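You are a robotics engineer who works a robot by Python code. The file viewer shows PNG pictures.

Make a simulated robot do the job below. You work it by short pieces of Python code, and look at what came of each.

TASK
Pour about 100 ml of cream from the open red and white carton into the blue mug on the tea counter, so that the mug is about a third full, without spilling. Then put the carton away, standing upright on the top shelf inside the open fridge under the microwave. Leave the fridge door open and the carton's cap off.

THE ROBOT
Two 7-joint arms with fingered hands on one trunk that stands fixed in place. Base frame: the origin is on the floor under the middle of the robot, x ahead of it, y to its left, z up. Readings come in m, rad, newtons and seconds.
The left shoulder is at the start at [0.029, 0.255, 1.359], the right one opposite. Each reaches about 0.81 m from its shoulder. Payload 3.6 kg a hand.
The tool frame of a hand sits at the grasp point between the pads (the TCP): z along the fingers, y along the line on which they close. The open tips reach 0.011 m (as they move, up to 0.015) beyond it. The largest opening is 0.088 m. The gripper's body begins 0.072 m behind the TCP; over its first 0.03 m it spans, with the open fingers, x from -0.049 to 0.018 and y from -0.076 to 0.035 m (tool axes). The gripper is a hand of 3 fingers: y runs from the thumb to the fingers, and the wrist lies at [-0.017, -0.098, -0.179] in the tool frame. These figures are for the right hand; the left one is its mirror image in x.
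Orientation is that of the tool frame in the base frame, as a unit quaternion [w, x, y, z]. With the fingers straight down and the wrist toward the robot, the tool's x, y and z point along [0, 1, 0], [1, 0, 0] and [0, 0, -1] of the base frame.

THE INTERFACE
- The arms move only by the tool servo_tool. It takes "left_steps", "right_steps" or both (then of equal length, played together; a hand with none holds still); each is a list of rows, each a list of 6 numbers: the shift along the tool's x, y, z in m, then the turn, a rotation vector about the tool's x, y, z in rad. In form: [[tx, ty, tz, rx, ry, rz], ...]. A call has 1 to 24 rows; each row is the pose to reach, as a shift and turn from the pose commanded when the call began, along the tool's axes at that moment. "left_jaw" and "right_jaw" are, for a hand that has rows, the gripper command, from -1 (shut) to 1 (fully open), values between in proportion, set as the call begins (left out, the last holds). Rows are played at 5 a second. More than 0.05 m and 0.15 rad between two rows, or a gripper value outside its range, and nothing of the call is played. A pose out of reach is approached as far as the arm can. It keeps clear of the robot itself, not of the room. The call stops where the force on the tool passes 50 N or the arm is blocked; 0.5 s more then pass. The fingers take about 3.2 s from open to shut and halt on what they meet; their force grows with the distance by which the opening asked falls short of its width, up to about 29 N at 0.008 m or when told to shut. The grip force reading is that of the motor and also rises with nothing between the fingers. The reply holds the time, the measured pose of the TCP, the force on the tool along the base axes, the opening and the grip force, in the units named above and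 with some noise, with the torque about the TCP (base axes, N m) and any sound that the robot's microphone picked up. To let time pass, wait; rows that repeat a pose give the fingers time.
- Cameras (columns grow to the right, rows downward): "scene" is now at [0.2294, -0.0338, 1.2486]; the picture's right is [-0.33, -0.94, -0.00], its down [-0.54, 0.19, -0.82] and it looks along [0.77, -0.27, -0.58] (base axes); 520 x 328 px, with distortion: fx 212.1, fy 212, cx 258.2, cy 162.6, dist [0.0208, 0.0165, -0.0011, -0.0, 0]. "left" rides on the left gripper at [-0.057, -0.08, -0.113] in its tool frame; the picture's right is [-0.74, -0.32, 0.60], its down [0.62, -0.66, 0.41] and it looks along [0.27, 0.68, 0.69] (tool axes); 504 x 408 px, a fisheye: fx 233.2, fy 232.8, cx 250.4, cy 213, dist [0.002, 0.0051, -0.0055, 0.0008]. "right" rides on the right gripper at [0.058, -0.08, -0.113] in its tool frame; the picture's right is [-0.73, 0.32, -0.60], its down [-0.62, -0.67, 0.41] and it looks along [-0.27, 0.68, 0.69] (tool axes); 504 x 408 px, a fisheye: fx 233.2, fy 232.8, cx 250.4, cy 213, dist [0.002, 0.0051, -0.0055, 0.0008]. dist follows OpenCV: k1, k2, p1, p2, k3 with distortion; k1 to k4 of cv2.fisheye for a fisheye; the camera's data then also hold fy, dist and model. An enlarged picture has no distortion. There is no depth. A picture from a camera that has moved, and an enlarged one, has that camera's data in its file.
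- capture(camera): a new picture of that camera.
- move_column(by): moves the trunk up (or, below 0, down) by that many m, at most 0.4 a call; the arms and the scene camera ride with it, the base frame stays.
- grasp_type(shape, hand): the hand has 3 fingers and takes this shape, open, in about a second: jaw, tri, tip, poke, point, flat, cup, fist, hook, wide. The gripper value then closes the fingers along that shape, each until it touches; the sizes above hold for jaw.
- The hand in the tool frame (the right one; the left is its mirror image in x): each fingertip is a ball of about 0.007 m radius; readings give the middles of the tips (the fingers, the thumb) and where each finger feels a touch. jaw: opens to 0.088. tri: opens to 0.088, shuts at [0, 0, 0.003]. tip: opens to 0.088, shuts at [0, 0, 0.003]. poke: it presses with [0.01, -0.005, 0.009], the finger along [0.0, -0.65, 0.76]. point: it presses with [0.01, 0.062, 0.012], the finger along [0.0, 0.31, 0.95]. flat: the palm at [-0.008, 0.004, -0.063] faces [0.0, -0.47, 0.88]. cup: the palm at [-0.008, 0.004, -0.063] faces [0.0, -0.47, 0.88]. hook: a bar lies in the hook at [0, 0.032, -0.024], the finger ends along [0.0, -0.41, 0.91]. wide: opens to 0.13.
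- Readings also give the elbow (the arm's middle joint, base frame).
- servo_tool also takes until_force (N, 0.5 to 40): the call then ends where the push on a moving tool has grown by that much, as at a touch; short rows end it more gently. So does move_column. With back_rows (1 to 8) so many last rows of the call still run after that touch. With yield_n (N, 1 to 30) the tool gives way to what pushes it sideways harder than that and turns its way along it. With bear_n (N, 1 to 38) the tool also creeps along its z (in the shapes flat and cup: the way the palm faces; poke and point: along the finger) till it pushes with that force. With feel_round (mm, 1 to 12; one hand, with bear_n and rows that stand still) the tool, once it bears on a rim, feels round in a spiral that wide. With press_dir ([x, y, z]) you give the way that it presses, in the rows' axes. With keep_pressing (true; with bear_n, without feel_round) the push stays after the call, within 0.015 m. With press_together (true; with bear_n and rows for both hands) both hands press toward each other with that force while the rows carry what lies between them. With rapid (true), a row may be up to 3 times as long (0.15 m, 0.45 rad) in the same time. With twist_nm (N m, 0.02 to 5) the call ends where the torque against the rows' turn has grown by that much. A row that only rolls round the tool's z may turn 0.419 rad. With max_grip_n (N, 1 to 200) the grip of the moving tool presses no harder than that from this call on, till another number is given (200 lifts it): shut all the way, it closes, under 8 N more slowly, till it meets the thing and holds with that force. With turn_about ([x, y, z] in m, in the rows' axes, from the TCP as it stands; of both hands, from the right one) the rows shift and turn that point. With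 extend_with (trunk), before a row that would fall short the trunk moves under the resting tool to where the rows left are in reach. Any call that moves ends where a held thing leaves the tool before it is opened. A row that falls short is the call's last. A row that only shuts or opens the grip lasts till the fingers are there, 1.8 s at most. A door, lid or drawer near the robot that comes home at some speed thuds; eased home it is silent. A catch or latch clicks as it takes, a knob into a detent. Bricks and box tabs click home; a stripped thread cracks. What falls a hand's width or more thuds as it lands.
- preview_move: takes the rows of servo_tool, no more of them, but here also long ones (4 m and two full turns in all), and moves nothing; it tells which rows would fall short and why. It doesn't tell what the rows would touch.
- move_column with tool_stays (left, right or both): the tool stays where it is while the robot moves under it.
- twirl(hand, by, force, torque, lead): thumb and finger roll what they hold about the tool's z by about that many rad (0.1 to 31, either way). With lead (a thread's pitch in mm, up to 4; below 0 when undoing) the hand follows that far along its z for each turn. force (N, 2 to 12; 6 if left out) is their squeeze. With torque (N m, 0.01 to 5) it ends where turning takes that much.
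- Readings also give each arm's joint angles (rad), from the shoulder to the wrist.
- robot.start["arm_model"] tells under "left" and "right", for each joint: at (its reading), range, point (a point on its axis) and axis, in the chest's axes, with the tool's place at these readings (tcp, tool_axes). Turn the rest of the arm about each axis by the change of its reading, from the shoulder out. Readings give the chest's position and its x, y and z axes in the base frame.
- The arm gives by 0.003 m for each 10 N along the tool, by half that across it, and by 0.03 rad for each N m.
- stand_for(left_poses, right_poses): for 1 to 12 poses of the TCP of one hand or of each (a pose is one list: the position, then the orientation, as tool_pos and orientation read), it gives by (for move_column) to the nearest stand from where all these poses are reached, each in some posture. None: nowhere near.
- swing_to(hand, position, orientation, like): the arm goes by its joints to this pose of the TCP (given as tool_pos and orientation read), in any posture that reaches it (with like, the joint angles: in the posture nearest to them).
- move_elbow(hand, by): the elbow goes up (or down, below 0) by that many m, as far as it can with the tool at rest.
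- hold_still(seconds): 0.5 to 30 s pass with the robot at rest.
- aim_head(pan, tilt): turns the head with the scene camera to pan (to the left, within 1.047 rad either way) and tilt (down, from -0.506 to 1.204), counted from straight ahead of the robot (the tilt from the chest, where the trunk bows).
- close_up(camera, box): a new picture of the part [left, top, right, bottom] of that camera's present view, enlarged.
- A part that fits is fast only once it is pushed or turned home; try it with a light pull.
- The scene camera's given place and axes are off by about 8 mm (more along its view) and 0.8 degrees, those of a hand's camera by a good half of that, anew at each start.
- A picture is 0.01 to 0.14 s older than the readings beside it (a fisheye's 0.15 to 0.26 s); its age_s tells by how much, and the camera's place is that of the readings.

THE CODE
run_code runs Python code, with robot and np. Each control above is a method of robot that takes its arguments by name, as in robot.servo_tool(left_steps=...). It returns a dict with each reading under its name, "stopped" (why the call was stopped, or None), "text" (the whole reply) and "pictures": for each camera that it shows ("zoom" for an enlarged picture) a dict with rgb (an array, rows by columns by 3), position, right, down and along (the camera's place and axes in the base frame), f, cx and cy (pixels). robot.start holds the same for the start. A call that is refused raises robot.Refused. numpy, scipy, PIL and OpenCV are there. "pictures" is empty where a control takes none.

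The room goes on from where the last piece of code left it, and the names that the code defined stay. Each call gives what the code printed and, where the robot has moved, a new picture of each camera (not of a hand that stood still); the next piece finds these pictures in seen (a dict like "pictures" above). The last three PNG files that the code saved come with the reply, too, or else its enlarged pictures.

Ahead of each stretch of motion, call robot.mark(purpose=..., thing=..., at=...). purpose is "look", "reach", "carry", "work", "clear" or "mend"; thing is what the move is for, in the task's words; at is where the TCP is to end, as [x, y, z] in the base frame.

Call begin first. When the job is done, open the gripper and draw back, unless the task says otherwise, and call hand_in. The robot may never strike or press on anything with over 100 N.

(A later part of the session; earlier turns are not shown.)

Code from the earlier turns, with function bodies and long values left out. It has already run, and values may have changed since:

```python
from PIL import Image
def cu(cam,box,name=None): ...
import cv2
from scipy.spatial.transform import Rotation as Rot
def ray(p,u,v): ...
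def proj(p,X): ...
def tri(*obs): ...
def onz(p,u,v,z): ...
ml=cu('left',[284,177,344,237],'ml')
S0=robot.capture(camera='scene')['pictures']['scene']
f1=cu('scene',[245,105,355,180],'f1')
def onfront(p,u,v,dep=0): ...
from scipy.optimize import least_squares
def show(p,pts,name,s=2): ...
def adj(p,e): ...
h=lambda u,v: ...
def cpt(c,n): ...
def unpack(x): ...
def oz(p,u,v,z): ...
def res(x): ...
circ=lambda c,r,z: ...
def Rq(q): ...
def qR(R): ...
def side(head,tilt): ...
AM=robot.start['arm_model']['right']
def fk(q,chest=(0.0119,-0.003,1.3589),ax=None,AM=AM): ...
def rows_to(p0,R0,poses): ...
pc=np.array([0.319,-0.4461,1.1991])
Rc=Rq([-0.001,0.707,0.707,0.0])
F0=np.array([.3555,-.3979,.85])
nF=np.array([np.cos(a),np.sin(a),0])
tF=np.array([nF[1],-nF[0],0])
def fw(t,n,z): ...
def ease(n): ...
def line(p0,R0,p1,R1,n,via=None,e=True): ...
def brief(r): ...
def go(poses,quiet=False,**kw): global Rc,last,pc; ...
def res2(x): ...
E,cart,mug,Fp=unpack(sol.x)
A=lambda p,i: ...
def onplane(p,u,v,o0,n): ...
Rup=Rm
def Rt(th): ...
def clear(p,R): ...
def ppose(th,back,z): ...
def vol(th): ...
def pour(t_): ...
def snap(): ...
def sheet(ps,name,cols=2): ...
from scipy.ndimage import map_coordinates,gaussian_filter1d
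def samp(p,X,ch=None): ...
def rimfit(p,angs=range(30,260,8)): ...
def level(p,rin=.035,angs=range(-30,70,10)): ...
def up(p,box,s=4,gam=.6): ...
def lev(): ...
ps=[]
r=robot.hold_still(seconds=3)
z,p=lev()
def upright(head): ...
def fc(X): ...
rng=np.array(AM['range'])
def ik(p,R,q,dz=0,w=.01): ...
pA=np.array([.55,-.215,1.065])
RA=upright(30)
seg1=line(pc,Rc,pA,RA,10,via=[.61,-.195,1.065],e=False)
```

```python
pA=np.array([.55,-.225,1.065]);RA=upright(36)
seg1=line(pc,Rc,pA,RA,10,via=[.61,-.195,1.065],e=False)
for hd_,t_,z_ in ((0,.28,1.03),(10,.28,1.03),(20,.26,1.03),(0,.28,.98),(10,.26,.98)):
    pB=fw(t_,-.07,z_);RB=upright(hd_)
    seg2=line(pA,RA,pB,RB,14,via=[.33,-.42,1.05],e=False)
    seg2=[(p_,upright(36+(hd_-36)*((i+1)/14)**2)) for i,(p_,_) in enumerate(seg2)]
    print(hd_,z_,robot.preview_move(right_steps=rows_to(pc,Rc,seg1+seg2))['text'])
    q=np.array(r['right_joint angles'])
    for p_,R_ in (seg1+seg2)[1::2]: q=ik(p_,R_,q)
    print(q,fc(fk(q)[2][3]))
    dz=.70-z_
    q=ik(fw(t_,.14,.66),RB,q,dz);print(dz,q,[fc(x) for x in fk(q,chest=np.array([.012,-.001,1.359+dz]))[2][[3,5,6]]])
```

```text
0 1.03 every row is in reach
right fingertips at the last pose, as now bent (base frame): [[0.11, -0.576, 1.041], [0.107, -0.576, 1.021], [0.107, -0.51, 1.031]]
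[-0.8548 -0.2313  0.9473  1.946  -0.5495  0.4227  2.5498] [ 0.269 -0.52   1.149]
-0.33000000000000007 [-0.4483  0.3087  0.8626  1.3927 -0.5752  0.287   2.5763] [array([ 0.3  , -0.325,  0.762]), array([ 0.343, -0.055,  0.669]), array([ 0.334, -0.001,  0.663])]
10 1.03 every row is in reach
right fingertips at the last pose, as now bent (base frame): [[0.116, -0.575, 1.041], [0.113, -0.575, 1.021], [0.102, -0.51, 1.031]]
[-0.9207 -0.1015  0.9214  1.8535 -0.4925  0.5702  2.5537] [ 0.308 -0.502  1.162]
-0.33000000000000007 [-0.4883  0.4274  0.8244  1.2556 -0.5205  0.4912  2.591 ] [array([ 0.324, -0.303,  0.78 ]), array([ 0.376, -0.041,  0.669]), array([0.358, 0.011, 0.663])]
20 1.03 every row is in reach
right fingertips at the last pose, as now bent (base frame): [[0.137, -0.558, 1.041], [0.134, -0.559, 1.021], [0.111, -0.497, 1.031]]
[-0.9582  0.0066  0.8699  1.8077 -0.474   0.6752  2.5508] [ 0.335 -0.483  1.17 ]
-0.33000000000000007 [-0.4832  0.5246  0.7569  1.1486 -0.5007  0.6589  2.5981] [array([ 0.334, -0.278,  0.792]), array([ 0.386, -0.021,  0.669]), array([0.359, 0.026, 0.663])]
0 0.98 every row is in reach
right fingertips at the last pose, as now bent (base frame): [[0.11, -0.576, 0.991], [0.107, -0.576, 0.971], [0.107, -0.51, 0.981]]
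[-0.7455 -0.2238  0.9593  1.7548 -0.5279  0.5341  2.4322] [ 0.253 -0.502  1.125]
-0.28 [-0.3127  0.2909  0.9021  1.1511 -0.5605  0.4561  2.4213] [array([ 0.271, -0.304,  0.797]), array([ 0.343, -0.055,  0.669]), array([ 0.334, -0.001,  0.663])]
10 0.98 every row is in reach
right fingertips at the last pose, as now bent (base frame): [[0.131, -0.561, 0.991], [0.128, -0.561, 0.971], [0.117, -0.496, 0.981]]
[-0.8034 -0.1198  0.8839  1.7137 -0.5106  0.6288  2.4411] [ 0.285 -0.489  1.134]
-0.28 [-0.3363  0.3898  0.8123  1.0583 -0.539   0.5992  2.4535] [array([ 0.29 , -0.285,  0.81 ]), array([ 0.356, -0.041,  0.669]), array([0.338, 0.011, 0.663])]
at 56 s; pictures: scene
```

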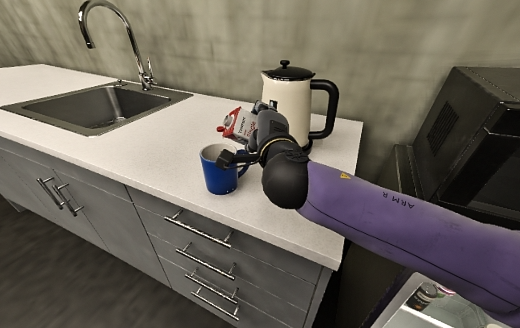

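```python
pB=fw(.28,-.085,1.03);RB=upright(2)
seg1=line(pc,Rc,pA,RA,9,via=[.61,-.195,1.065],e=False)
ss=np.cumsum([.45,.7,.9]+[1]*9+[.85,.55,.25]);ss/=ss[-1];via=np.array([.33,-.42,1.05])
seg2=[((1-s)**2*pA+2*s*(1-s)*via+s*s*pB,upright(36-34*s*s)) for s in ss]
path=seg1+seg2
print(np.linalg.norm(np.diff([pc]+[p for p,_ in path],axis=0),axis=1).max(),max((a[1].inv()*b[1]).magnitude() for a,b in zip(path,path[1:])))
pv=robot.preview_move(right_steps=rows_to(pc,Rc,path))['text'];print(pv)
if pv.startswith('every'):
    robot.mark(purpose='carry',thing='carton to the top shelf of the fridge',at=fw(.28,.14,.66).tolist())
    r=go(path)
    print(fc(r['right_elbow']))
    s7=cu('scene',[180,130,290,205],'s7');l7=cu('left',[270,155,380,255],'l7');print(lev()[0])
    R2=robot.capture(camera='right')['pictures']['right'];show(R2,[],'R2',3)
```

```text
0.04501343027533499 0.11676623674287263
every row is in reach
right fingertips at the last pose, as now bent (base frame): [[0.101, -0.565, 1.041], [0.098, -0.565, 1.021], [0.096, -0.499, 1.031]]
{'time_s': 61.5, 'stopped': None, 'right_tool_pos': [0.0941, -0.5305, 1.0317], 'right_orientation': [-0.011, 0.757, 0.014, 0.654], 'right_wrist_force': [0.7, -0.2, -2.4], 'right_wrist_torque': [0.0, -0.01, -0.02], 'right_finger_gap': 0.0511, 'right_gripper_force': 12.0, 'right_joint angles': [-1.044, -0.129, 0.773, 1.955, 0.007, 0.428, 2.082], 'right_elbow': [-0.2345, -0.2349, 1.1914], 'chest position': [0.011, -0.0001, 1.3582]}
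err [-0.0002 -0.0006  0.0017] [-0.      0.0002 -0.0035]
[ 0.314 -0.525  1.191]
s7 (327, 520, 3) {'position': array([ 0.228 , -0.0336,  1.2487]), 'right': array([-0.3352, -0.9421, -0.0005]), 'down': array([-0.543 ,  0.1937, -0.8171]), 'along': array([ 0.7699, -0.2736, -0.5765]), 'f': 926.0, 'cx': 360.8, 'cy': 142.0, 'age_s': 0.024}
l7 (504, 504, 3) {'position': array([ 0.3284, -0.1234,  1.3853]), 'right': array([-0.319 , -0.7339, -0.5998]), 'down': array([-0.6663,  0.6237, -0.4087]), 'along': array([ 0.6741,  0.2693, -0.6878]), 'f': 914.4, 'cx': -77.3, 'cy': 288.8, 'age_s': 0.174}
0.9489
at 62 s; pictures: scene, right, s7.png, l7.png, R2.png
```

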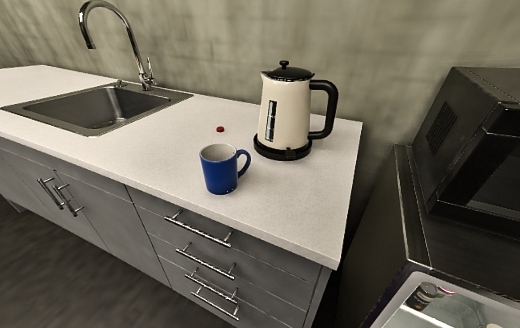

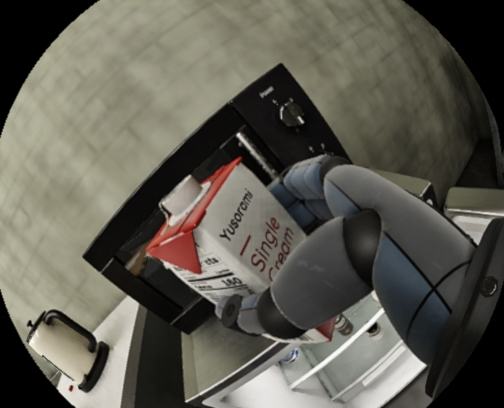

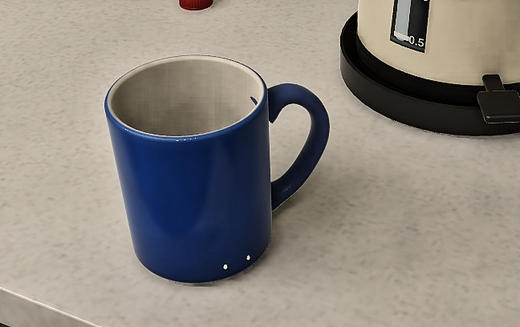

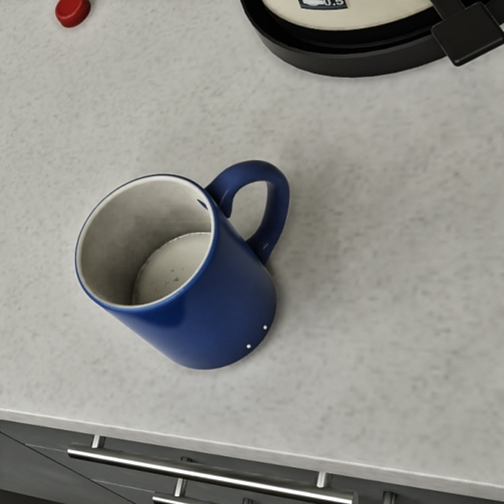

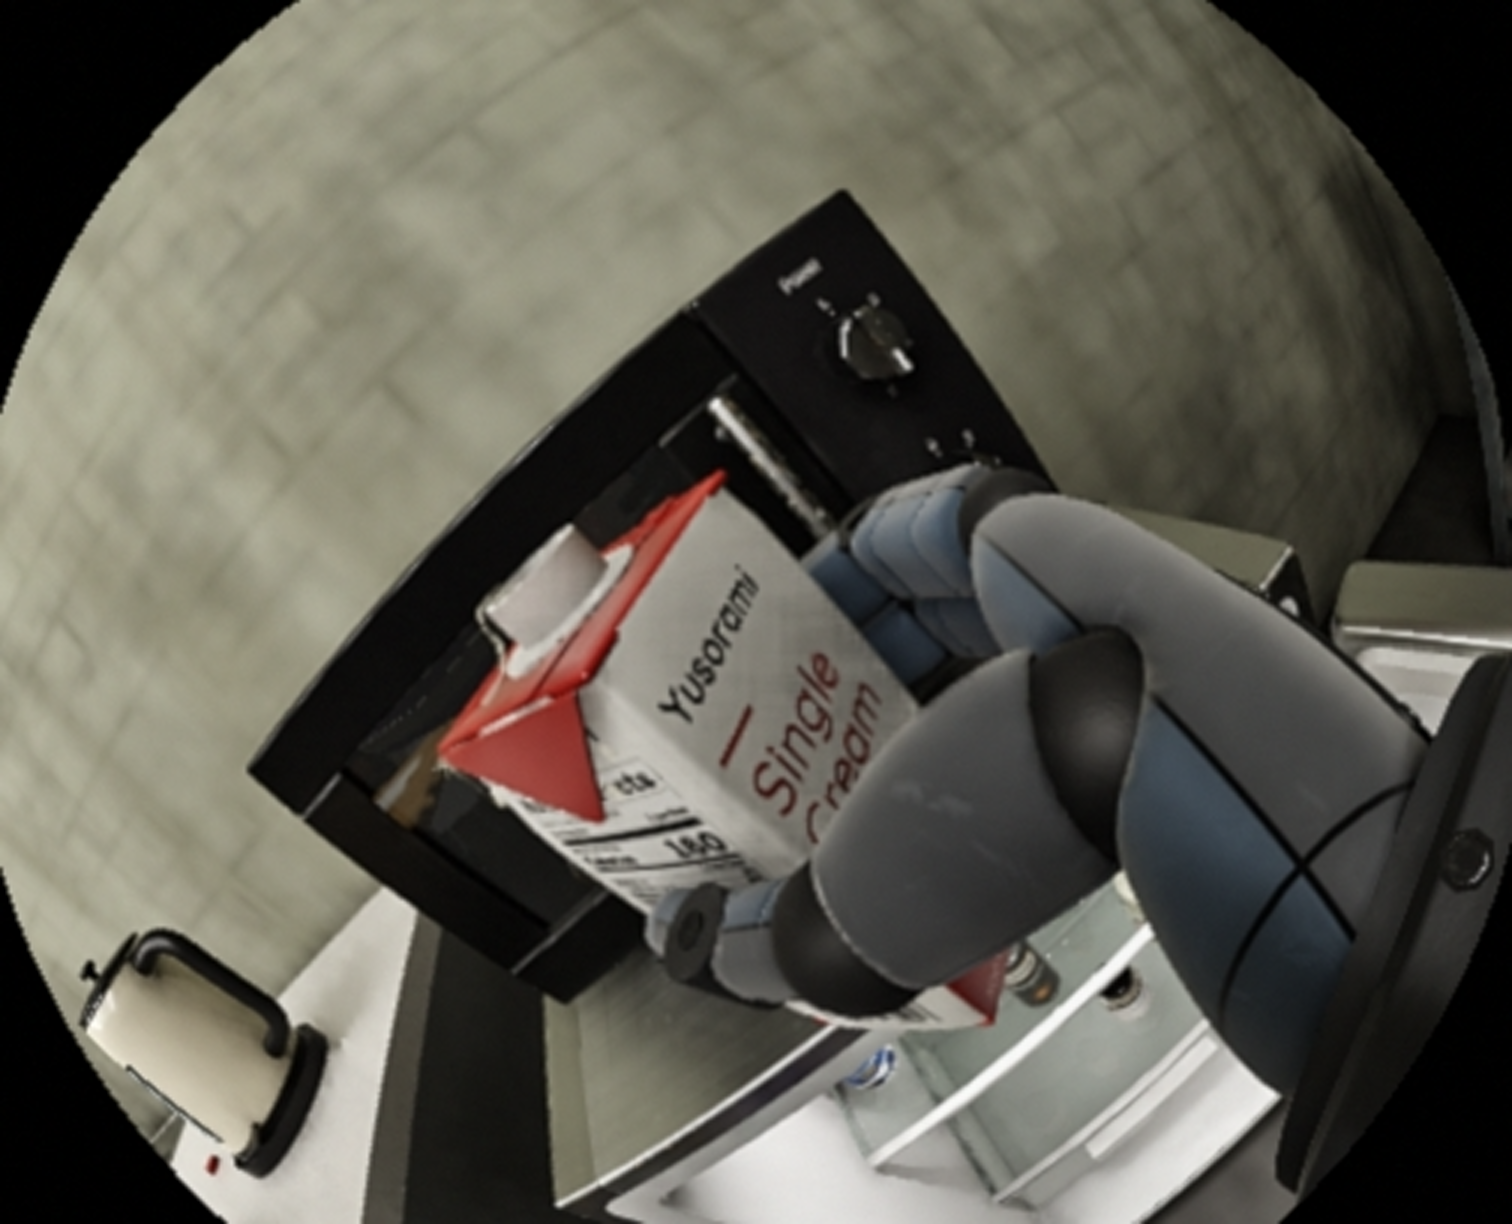

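```python
g1=cu('right',[265,280,405,400],'g1');show(g1,[],'g1')
t3=lambda u,v:(u/3-1/3,v/3-1/3)
print('fridge corner',fc(oz(A(R2,1),*t3(560,1204),.851)),fc(oz(A(R2,1),*t3(1291,548),.851)))
print('door top',fc(oz(A(R2,1),*t3(1335,628),.85)),fc(oz(A(R2,1),*t3(1505,640),.85)))
for z in (.56,.58,.6,.62): print(z,[fc(oz(A(R2,1),*t3(*q),z)) for q in ((873,1160),(1010,1045),(1148,926))],[fc(oz(A(f1,0),*q,z)) for q in ((138,260),(388,207))])
```

```text
g1 (504, 504, 3) {'position': array([-0.012 , -0.4531,  1.1054]), 'right': array([-0.6859, -0.345 , -0.6408]), 'down': array([ 0.2923,  0.6758, -0.6767]), 'along': array([ 0.6664, -0.6514, -0.3626]), 'f': 495.1, 'cx': -31.9, 'cy': -146.3, 'age_s': 0.223}
fridge corner [-0.002 -0.002  0.851] [0.537 0.011 0.851]
door top [ 0.497 -0.042  0.85 ] [ 0.524 -0.124  0.85 ]
0.56 [array([0.061, 0.084, 0.56 ]), array([0.217, 0.098, 0.56 ]), array([0.369, 0.095, 0.56 ])] [array([0.072, 0.081, 0.56 ]), array([0.31 , 0.085, 0.56 ])]
0.58 [array([0.07 , 0.073, 0.58 ]), array([0.221, 0.087, 0.58 ]), array([0.367, 0.084, 0.58 ])] [array([0.066, 0.068, 0.58 ]), array([0.297, 0.072, 0.58 ])]
0.6 [array([0.079, 0.063, 0.6  ]), array([0.224, 0.076, 0.6  ]), array([0.364, 0.073, 0.6  ])] [array([0.061, 0.055, 0.6  ]), array([0.285, 0.058, 0.6  ])]
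0.62 [array([0.088, 0.052, 0.62 ]), array([0.227, 0.065, 0.62 ]), array([0.362, 0.062, 0.62 ])] [array([0.056, 0.041, 0.62 ]), array([0.273, 0.045, 0.62 ])]
at 62 s; pictures: g1.png
```

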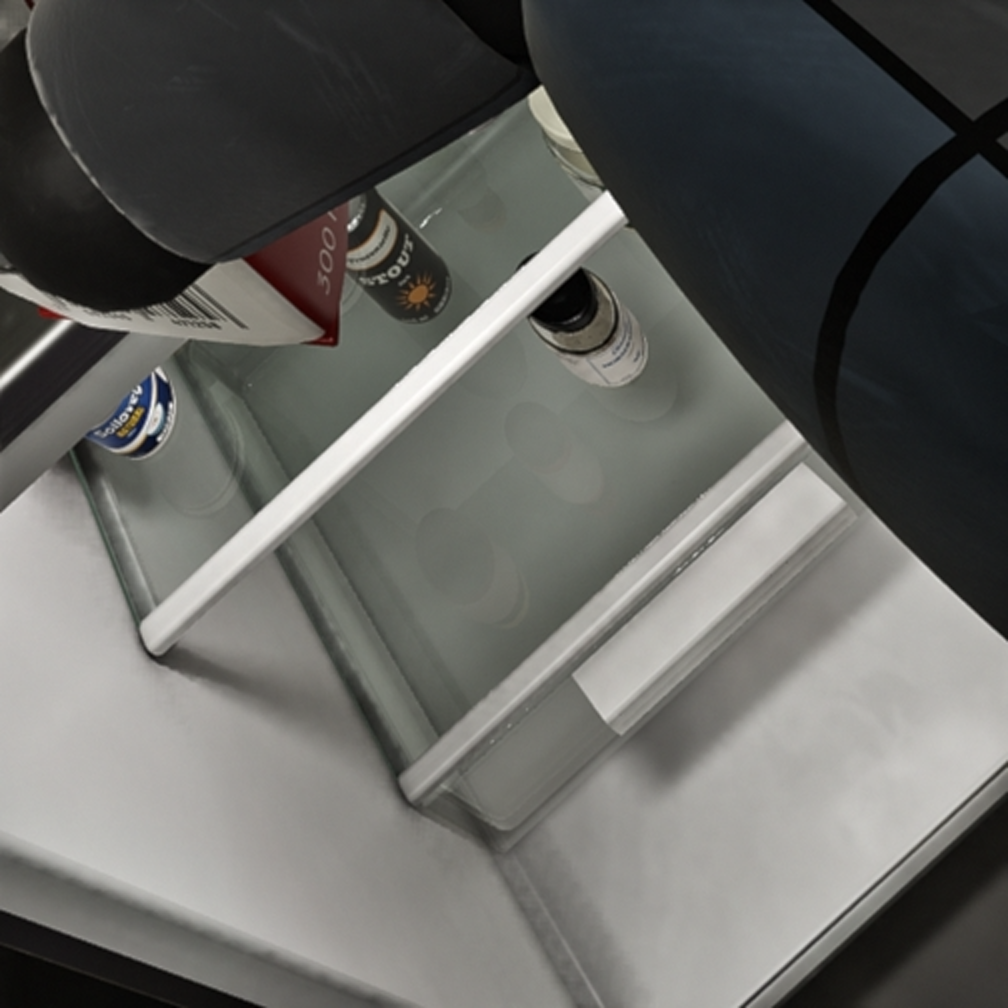

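```python
robot.mark(purpose='carry',thing='carton to the top shelf of the fridge',at=fw(.28,.17,.59).tolist())
robot.aim_head(pan=-0.95,tilt=0.65)
r=robot.move_column(by=-0.2);print(r['text'])
R3=robot.capture(camera='right')['pictures']['right'];show(R3,[],'R3',3)
S3=robot.capture(camera='scene')['pictures']['scene'];show(S3,[],'S3',3)
```

```text
time_s: 66.5
left_tool_pos: [0.4087, -0.0637, 1.0745]
left_orientation: [-0.001, 0.707, 0.707, -0.001]
left_wrist_force: [0.2, -0.5, 0.1]
left_wrist_torque: [0.01, 0.02, 0.04]
left_finger_gap: 0.0877
left_gripper_force: 0.0
left_shape: jaw
left_fingertips: [[-0.0099, 0.0506, 0.0035], [0.0098, 0.0508, 0.0038], [-0.0002, -0.0514, 0.0002]]
left_joint angles: [1.723, -0.017, -1.267, 1.899, 1.023, -2.012, 1.693]
left_elbow: [0.3814, 0.2212, 1.1723]
right_tool_pos: [0.0933, -0.529, 0.8308]
right_orientation: [-0.011, 0.756, 0.015, 0.654]
right_wrist_force: [0.4, 0.4, -2.4]
right_wrist_torque: [0.01, 0.0, 0.03]
right_finger_gap: 0.0511
right_gripper_force: 12.3
right_shape: jaw
right_fingertips: [[0.0101, 0.036, 0.0036], [-0.0099, 0.0355, 0.0042], [0.0011, -0.0305, 0.0035]]
right_touch: [[0.0094, 0.0311, 0.0043], [-0.01, 0.031, 0.004], [0.0015, -0.0256, 0.0028]]
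right_joint angles: [-1.143, 0.01, 0.618, 1.895, 0.496, 0.607, 1.724]
right_elbow: [-0.2223, -0.2778, 1.0436]
trunk travel left (down, up): [-0.3, 0.457]
chest position: [0.0522, -0.0011, 1.1589]
chest axes: [[0.9914, 0.0001, -0.1306], [0.0, 1.0, 0.0011], [0.1306, -0.0011, 0.9914]]
head pan, tilt: [-0.901, 0.651]
at 67 s; pictures: scene, right, left, R3.png, S3.png
```

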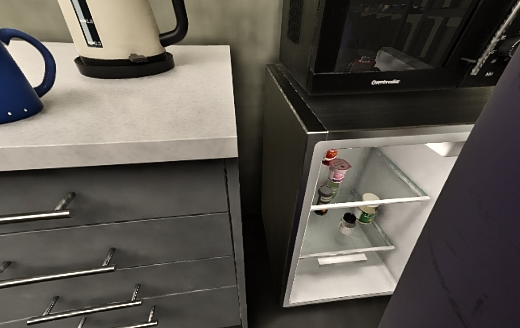

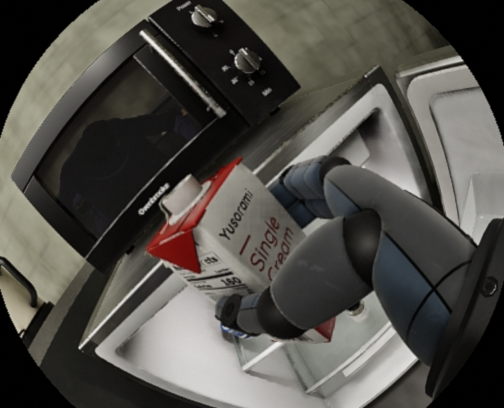

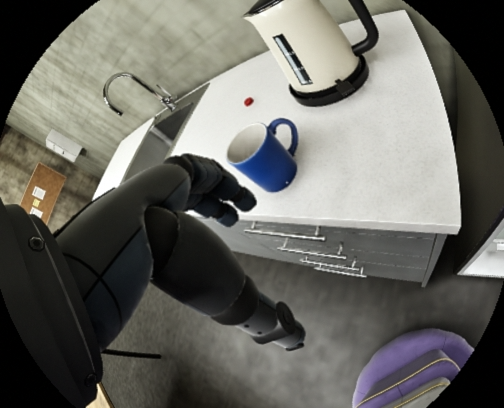

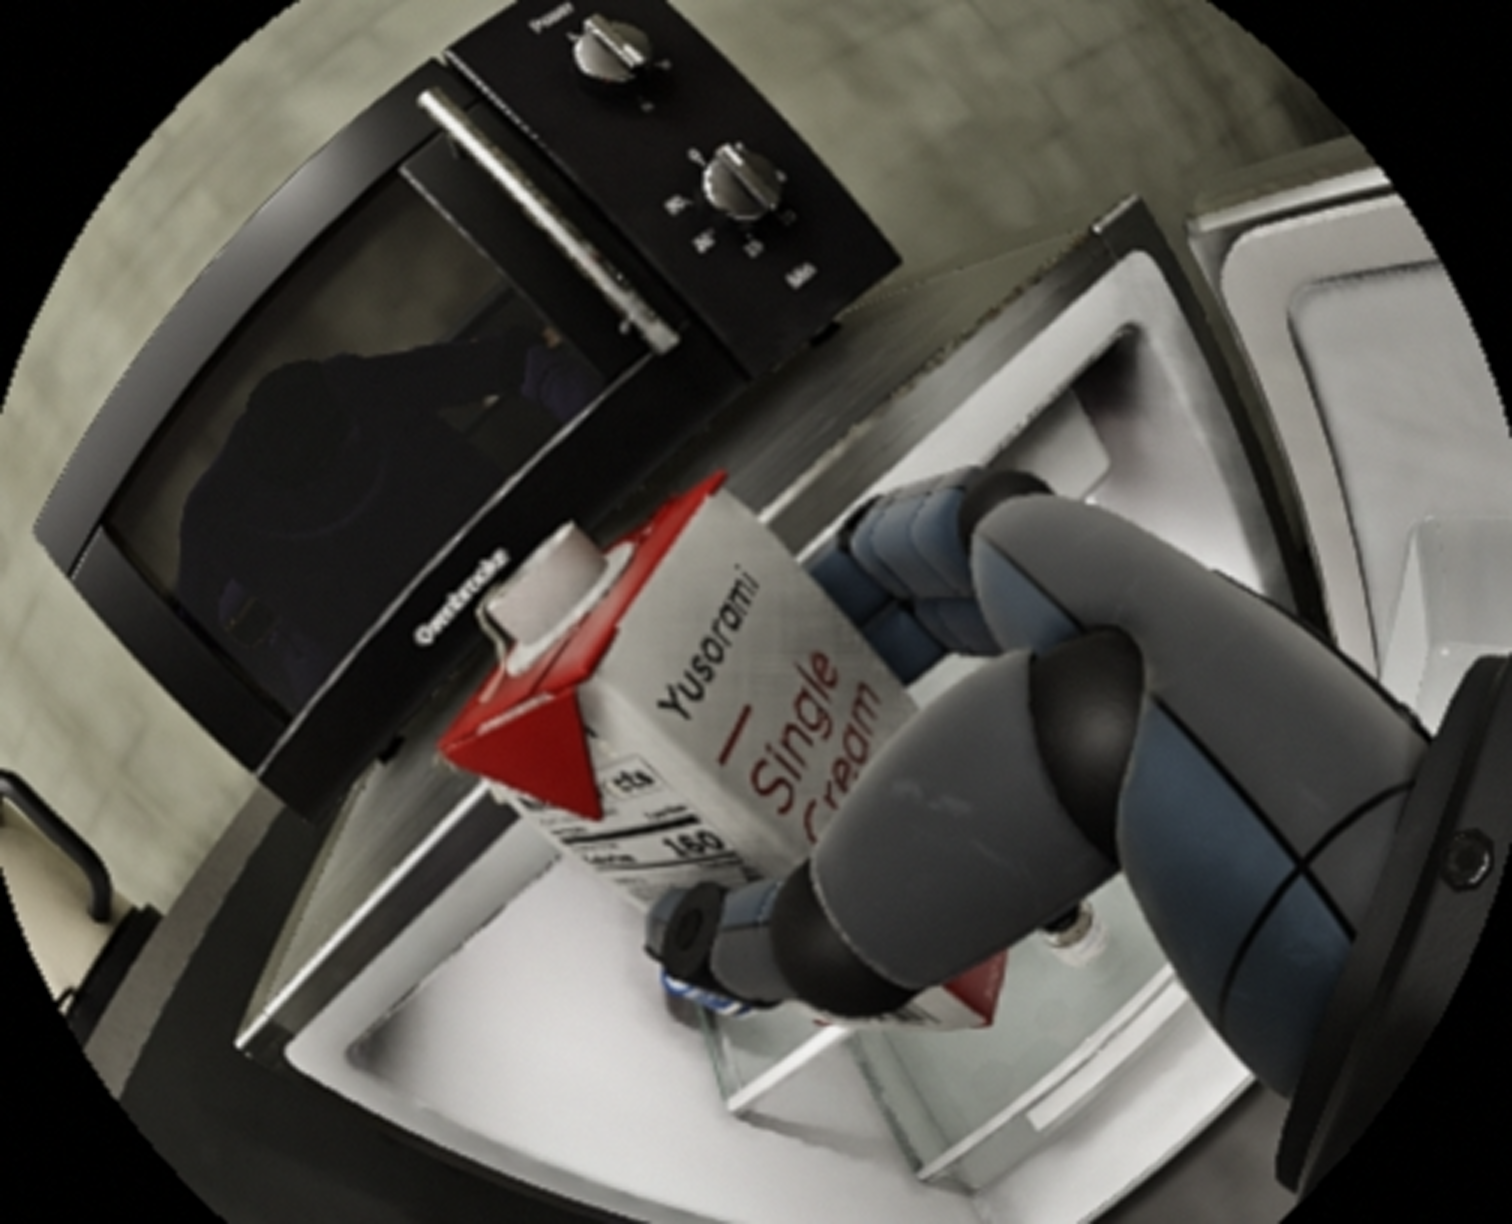

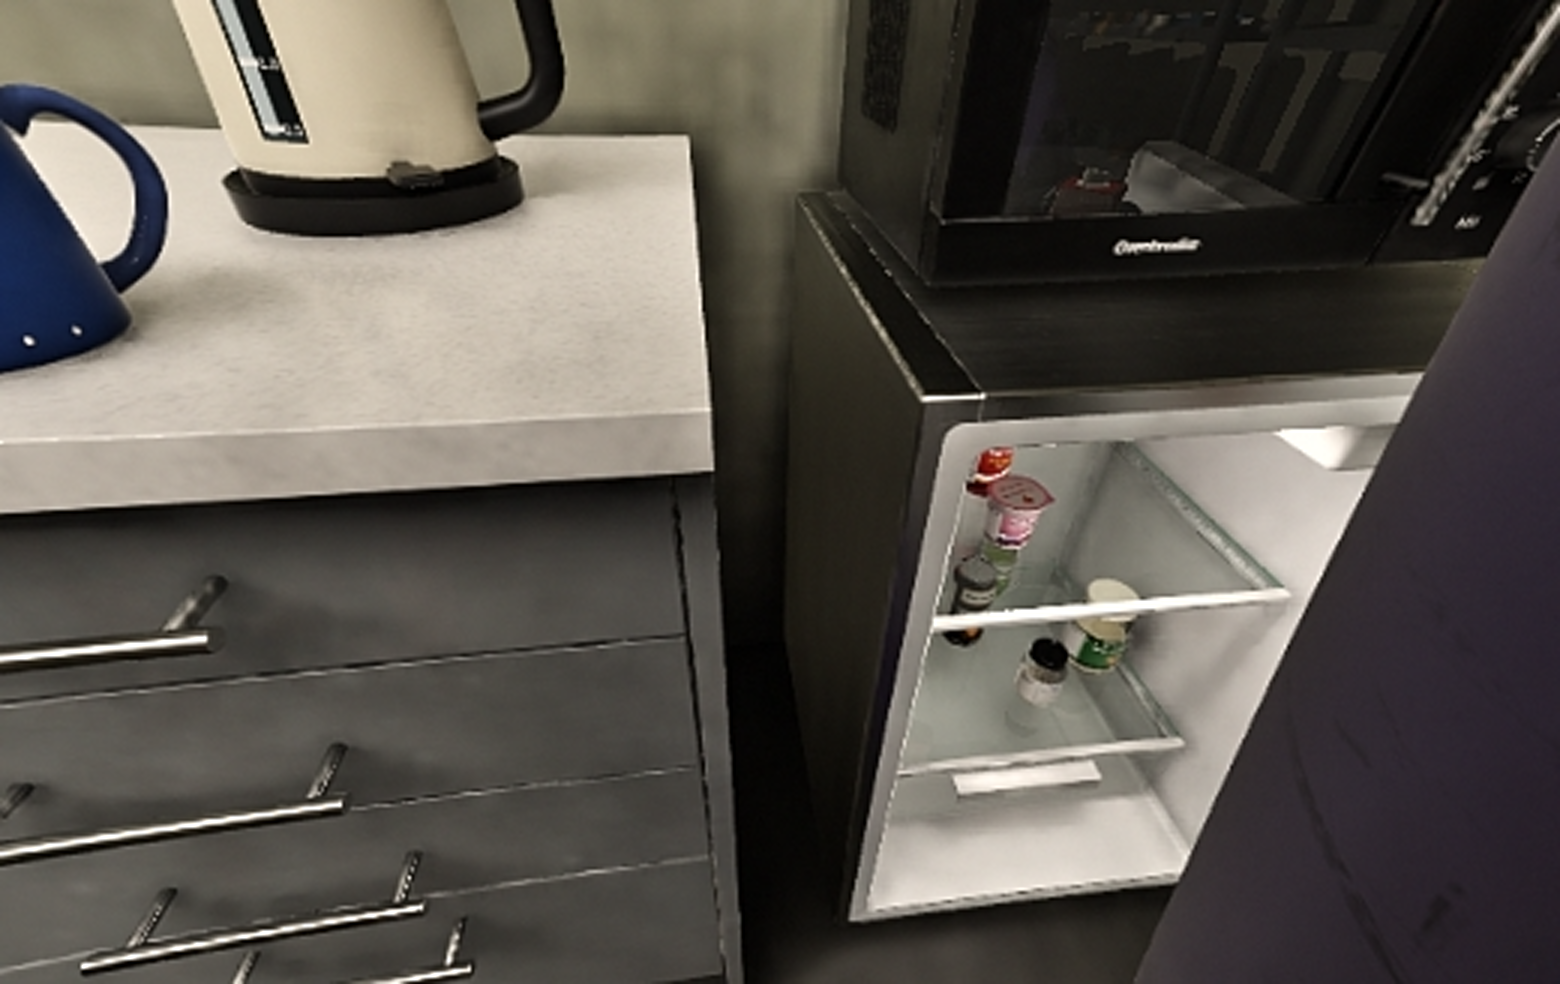

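```python
g2=cu('scene',[300,135,450,225],'g2');show(g2,[],'g2')
g3=cu('right',[205,300,305,400],'g3');show(g3,[],'g3')
X,e=tri((A(g1,1),*h(148,645)),(A(R3,1),*t3(731,1106)));print('left end',fc(X),e)
for z in (.50,.52,.53,.54,.56): print(z,[fc(oz(A(g1,1),*h(*q),z)) for q in ((148,640),(615,203))],[fc(oz(A(R3,1),*t3(*q),z)) for q in ((730,1104),(836,1029))],[fc(oz(A(S3,0),*t3(*q),z)) for q in ((935,622),(1288,593))])
print('pink',fc(oz(A(S3,0),*t3(1008,548),.53)),'red',fc(oz(A(S3,0),*t3(980,495),.53)),'blue',fc(oz(A(g1,1),*h(160,448),.53)))
for t_ in (.22,.26,.3):
  print(t_,robot.stand_for(right_poses=[list(map(float,fw(t_,.18,.585)))+qR(RB),list(map(float,fw(t_,-.07,.66)))+qR(RB)])['text'])
```

```text
g2 (327, 520, 3) {'position': array([ 0.2182, -0.0757,  1.0331]), 'right': array([-0.7837, -0.6212,  0.0006]), 'down': array([-0.3775,  0.4755, -0.7946]), 'along': array([ 0.4933, -0.6229, -0.6072]), 'f': 759.8, 'cx': -149.5, 'cy': 101.4, 'age_s': 0.055}
g3 (504, 504, 3) {'position': array([-0.0129, -0.4525,  0.907 ]), 'right': array([-0.6864, -0.3472, -0.639 ]), 'down': array([ 0.2909,  0.6742, -0.6789]), 'along': array([ 0.6665, -0.6519, -0.3618]), 'f': 754.0, 'cx': 231.4, 'cy': -295.7, 'age_s': 0.22}
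left end [0.041 0.103 0.518] [0.0026, 0.0026]
0.5 [array([0.031, 0.113, 0.5  ]), array([0.375, 0.123, 0.5  ])] [array([0.03 , 0.122, 0.5  ]), array([0.139, 0.124, 0.5  ])] [array([0.101, 0.122, 0.5  ]), array([0.512, 0.13 , 0.5  ])]
0.52 [array([0.04 , 0.103, 0.52 ]), array([0.372, 0.112, 0.52 ])] [array([0.043, 0.106, 0.52 ]), array([0.147, 0.107, 0.52 ])] [array([0.092, 0.106, 0.52 ]), array([0.488, 0.113, 0.52 ])]
0.53 [array([0.045, 0.097, 0.53 ]), array([0.371, 0.107, 0.53 ])] [array([0.05 , 0.098, 0.53 ]), array([0.151, 0.099, 0.53 ])] [array([0.088, 0.097, 0.53 ]), array([0.476, 0.105, 0.53 ])]
0.54 [array([0.049, 0.092, 0.54 ]), array([0.37 , 0.101, 0.54 ])] [array([0.057, 0.09 , 0.54 ]), array([0.155, 0.091, 0.54 ])] [array([0.084, 0.089, 0.54 ]), array([0.464, 0.096, 0.54 ])]
0.56 [array([0.058, 0.082, 0.56 ]), array([0.368, 0.091, 0.56 ])] [array([0.07 , 0.073, 0.56 ]), array([0.164, 0.075, 0.56 ])] [array([0.076, 0.072, 0.56 ]), array([0.44 , 0.079, 0.56 ])]
pink [0.207 0.199 0.53 ] red [0.211 0.301 0.53 ] blue [0.093 0.165 0.53 ]
0.22 by: -0.2
0.26 by: -0.3
0.3 by: -0.3
at 67 s; pictures: scene, g2.png, g3.png
```

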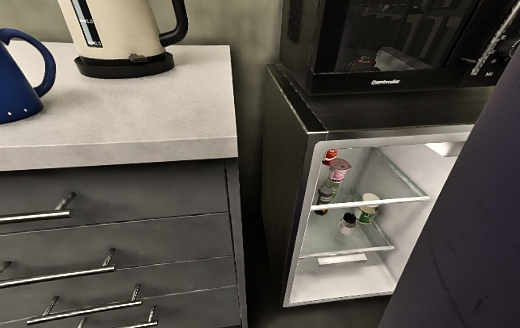

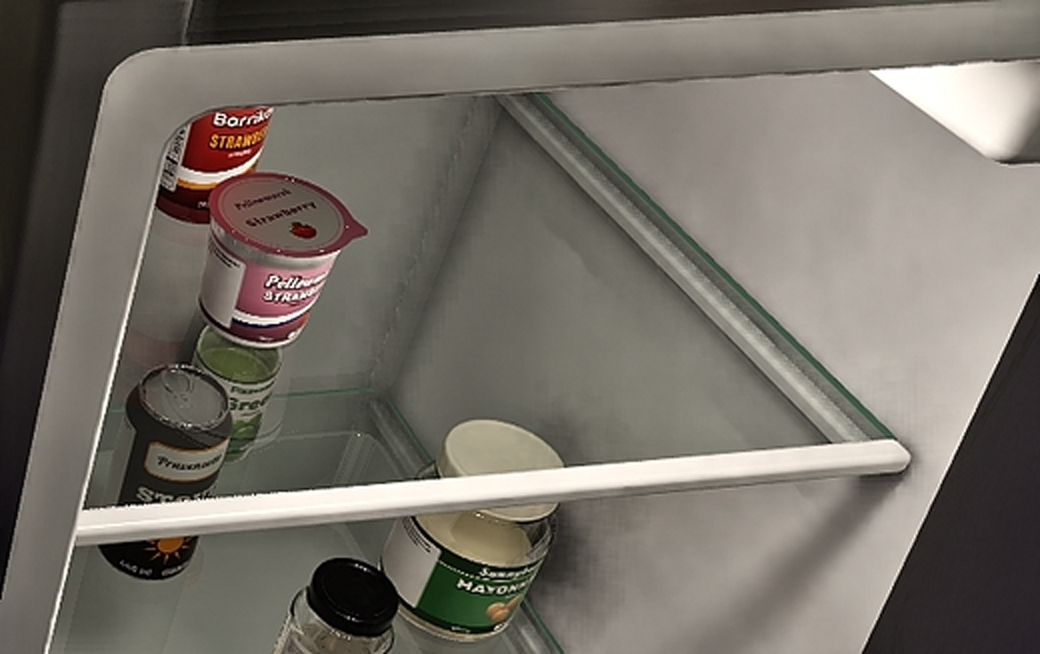

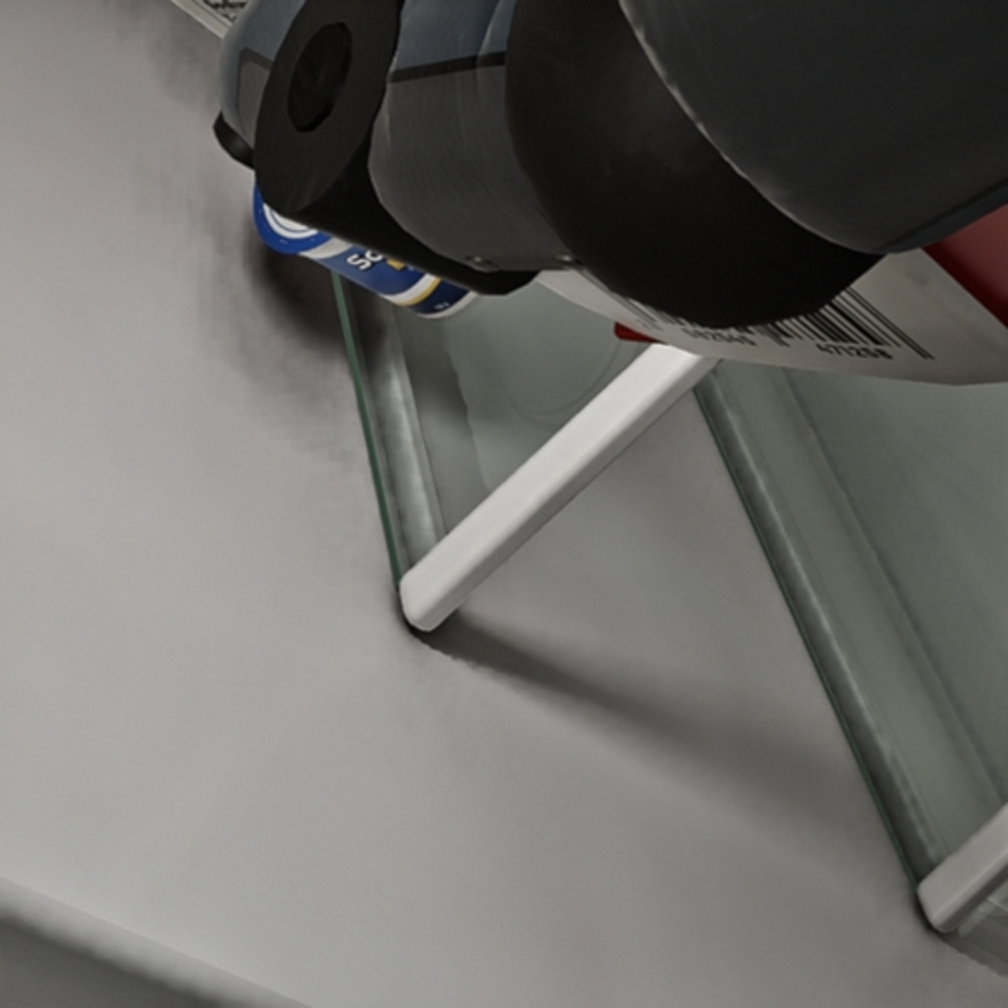

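```python
pc=np.array(r['right_tool_pos']);Rc=Rq(r['right_orientation'])
print('pink base',[fc(oz(A(g2,0),*h(*q),.516)) for q in((205,312),(255,346),(305,325))],'lid',fc(oz(A(g2,0),*h(278,212),.585)))
L3=robot.capture(camera='left')['pictures']['left']
print('counter edge',[oz(A(S3,0),*t3(*q),.915) for q in((710,408),(5,441))],[oz(A(S0,0),*q,.915) for q in((341,263),(150,186))])
c0=np.array(r['chest position'])
for drop in (.10,.13,.15,.18):
    Rch=Rot.from_rotvec([0,.105*drop/.2,0]);c1_=c0+[.2*drop,0,-drop]
    tr=lambda p,R:(c0+Rch.inv().apply(p-c1_),Rch.inv()*R)
    for hd_ in (-12,):
        Rf=upright(hd_)
        ps_=[tr(pc-[0,0,drop],Rc),tr(fw(.31,.05,.63),upright(hd_/2)),tr(fw(.32,.175,.605),Rf),tr(fw(.32,.175,.57),Rf)]
        print(drop,hd_,robot.preview_move(right_steps=rows_to(pc,Rc,ps_))['text'].split('\n')[0])
    print(' left tip worst',c1_+Rch.apply(np.array([.47,-.082,1.063])-c0))
```

```text
pink base [array([0.2  , 0.24 , 0.516]), array([0.216, 0.213, 0.516]), array([0.248, 0.226, 0.516])] lid [0.22  0.234 0.585]
counter edge [array([ 0.3675, -0.2277,  0.915 ]), array([ 0.5247, -0.0697,  0.915 ])] [array([ 0.368 , -0.2303,  0.915 ]), array([0.6764, 0.0736, 0.915 ])]
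0.1 -12 every row is in reach
 left tip worst [ 0.4844 -0.082   0.9412]
0.13 -12 every row is in reach
 left tip worst [ 0.4885 -0.082   0.9047]
0.15 -12 every row is in reach
 left tip worst [ 0.4912 -0.082   0.8804]
0.18 -12 every row is in reach
 left tip worst [ 0.4951 -0.082   0.844 ]
at 67 s; pictures: scene
```

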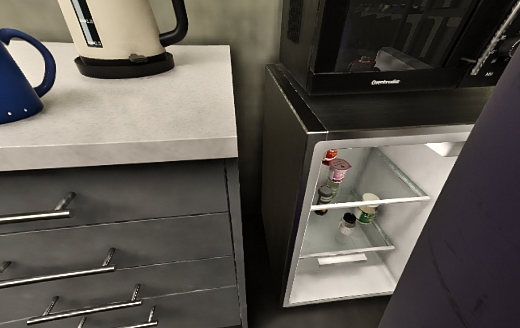

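```python
pF=fw(.325,.18,.582);Rf=upright(-12)
robot.mark(purpose='carry',thing='carton to the top shelf of the fridge',at=pF.tolist())
r=robot.move_column(by=-0.12);print(r['text'])
pc=np.array(r['right_tool_pos']);Rc=Rq(r['right_orientation'])
path=line(pc,Rc,pF+[0,0,.025],Rf,14,via=fw(.32,.06,.615))
pv=robot.preview_move(right_steps=rows_to(pc,Rc,path+[(pF-[0,0,.012],Rf)]))['text'];print(pv)
lt=np.array(r['left_tool_pos'])
if pv.startswith('every') and not r['stopped'] and lt[0]<.432:
    r=go(path);print(fc(r['right_elbow']),r['left_tool_pos'],r['left_wrist_force'])
    g4=cu('scene',[300,70,480,200],'g4');show(g4,[],'g4')
    R4=robot.capture(camera='right')['pictures']['right'];show(R4,[],'R4',3)
```

```text
time_s: 69.2
left_tool_pos: [0.4089, -0.0635, 0.9552]
left_orientation: [0.001, 0.707, 0.708, 0.001]
left_wrist_force: [-0.3, 1.5, -0.1]
left_wrist_torque: [-0.02, 0.02, -0.01]
left_finger_gap: 0.0877
left_gripper_force: 0.1
left_shape: jaw
left_fingertips: [[-0.0099, 0.0506, 0.0035], [0.0098, 0.0508, 0.0038], [-0.0002, -0.0514, 0.0002]]
left_joint angles: [1.941, -0.038, -1.314, 2.011, 1.166, -2.014, 1.887]
left_elbow: [0.4218, 0.2153, 1.0827]
right_tool_pos: [0.0932, -0.5288, 0.7126]
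right_orientation: [-0.013, 0.757, 0.014, 0.653]
right_wrist_force: [0.6, 0.6, -2.1]
right_wrist_torque: [0.01, -0.01, 0.02]
right_finger_gap: 0.0511
right_gripper_force: 12.1
right_shape: jaw
right_fingertips: [[0.0101, 0.036, 0.0036], [-0.0099, 0.0355, 0.0042], [0.0005, -0.0298, 0.0026]]
right_touch: [[0.0093, 0.031, 0.0044], [-0.0097, 0.0309, 0.0039], [-0.0012, -0.0253, 0.0029]]
right_joint angles: [-1.162, 0.105, 0.515, 1.817, 0.663, 0.808, 1.656]
right_elbow: [-0.1842, -0.2993, 0.9606]
trunk travel left (down, up): [-0.18, 0.577]
chest position: [0.0972, -0.0021, 1.0378]
chest axes: [[0.9688, 0.0003, -0.2478], [0.0, 1.0, 0.0012], [0.2478, -0.0011, 0.9688]]
head pan, tilt: [-0.801, 0.651]
every row is in reach
right fingertips at the last pose, as now bent (base frame): [[0.244, -0.79, 0.58], [0.242, -0.79, 0.56], [0.256, -0.725, 0.57]]
{'time_s': 72.4, 'stopped': None, 'right_tool_pos': [0.247, -0.7529, 0.6071], 'right_orientation': [0.07, 0.753, -0.074, 0.65], 'right_wrist_force': [0.0, -0.1, -2.4], 'right_wrist_torque': [0.03, -0.03, -0.04], 'right_finger_gap': 0.0511, 'right_gripper_force': 12.0, 'right_joint angles': [-0.368, 0.539, 0.538, 1.002, 0.785, 0.562, 1.632], 'right_elbow': [-0.0141, -0.4274, 0.8105], 'chest position': [0.0987, -0.002, 1.0381]}
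err [ 0.0021 -0.0003  0.0001] [-0.0074  0.0016  0.0014]
[ 0.288 -0.234  0.81 ] [0.409, -0.0635, 0.955] [0.3, -0.3, -0.1]
g4 (327, 520, 3) {'position': array([ 0.2489, -0.0697,  0.9008]), 'right': array([-0.7164, -0.6977,  0.001 ]), 'down': array([-0.425 ,  0.4353, -0.7937]), 'along': array([ 0.5533, -0.569 , -0.6083]), 'f': 536.6, 'cx': -62.7, 'cy': 232.8, 'age_s': 0.025}
at 72 s; pictures: scene, right, left, g4.png, R4.png
```

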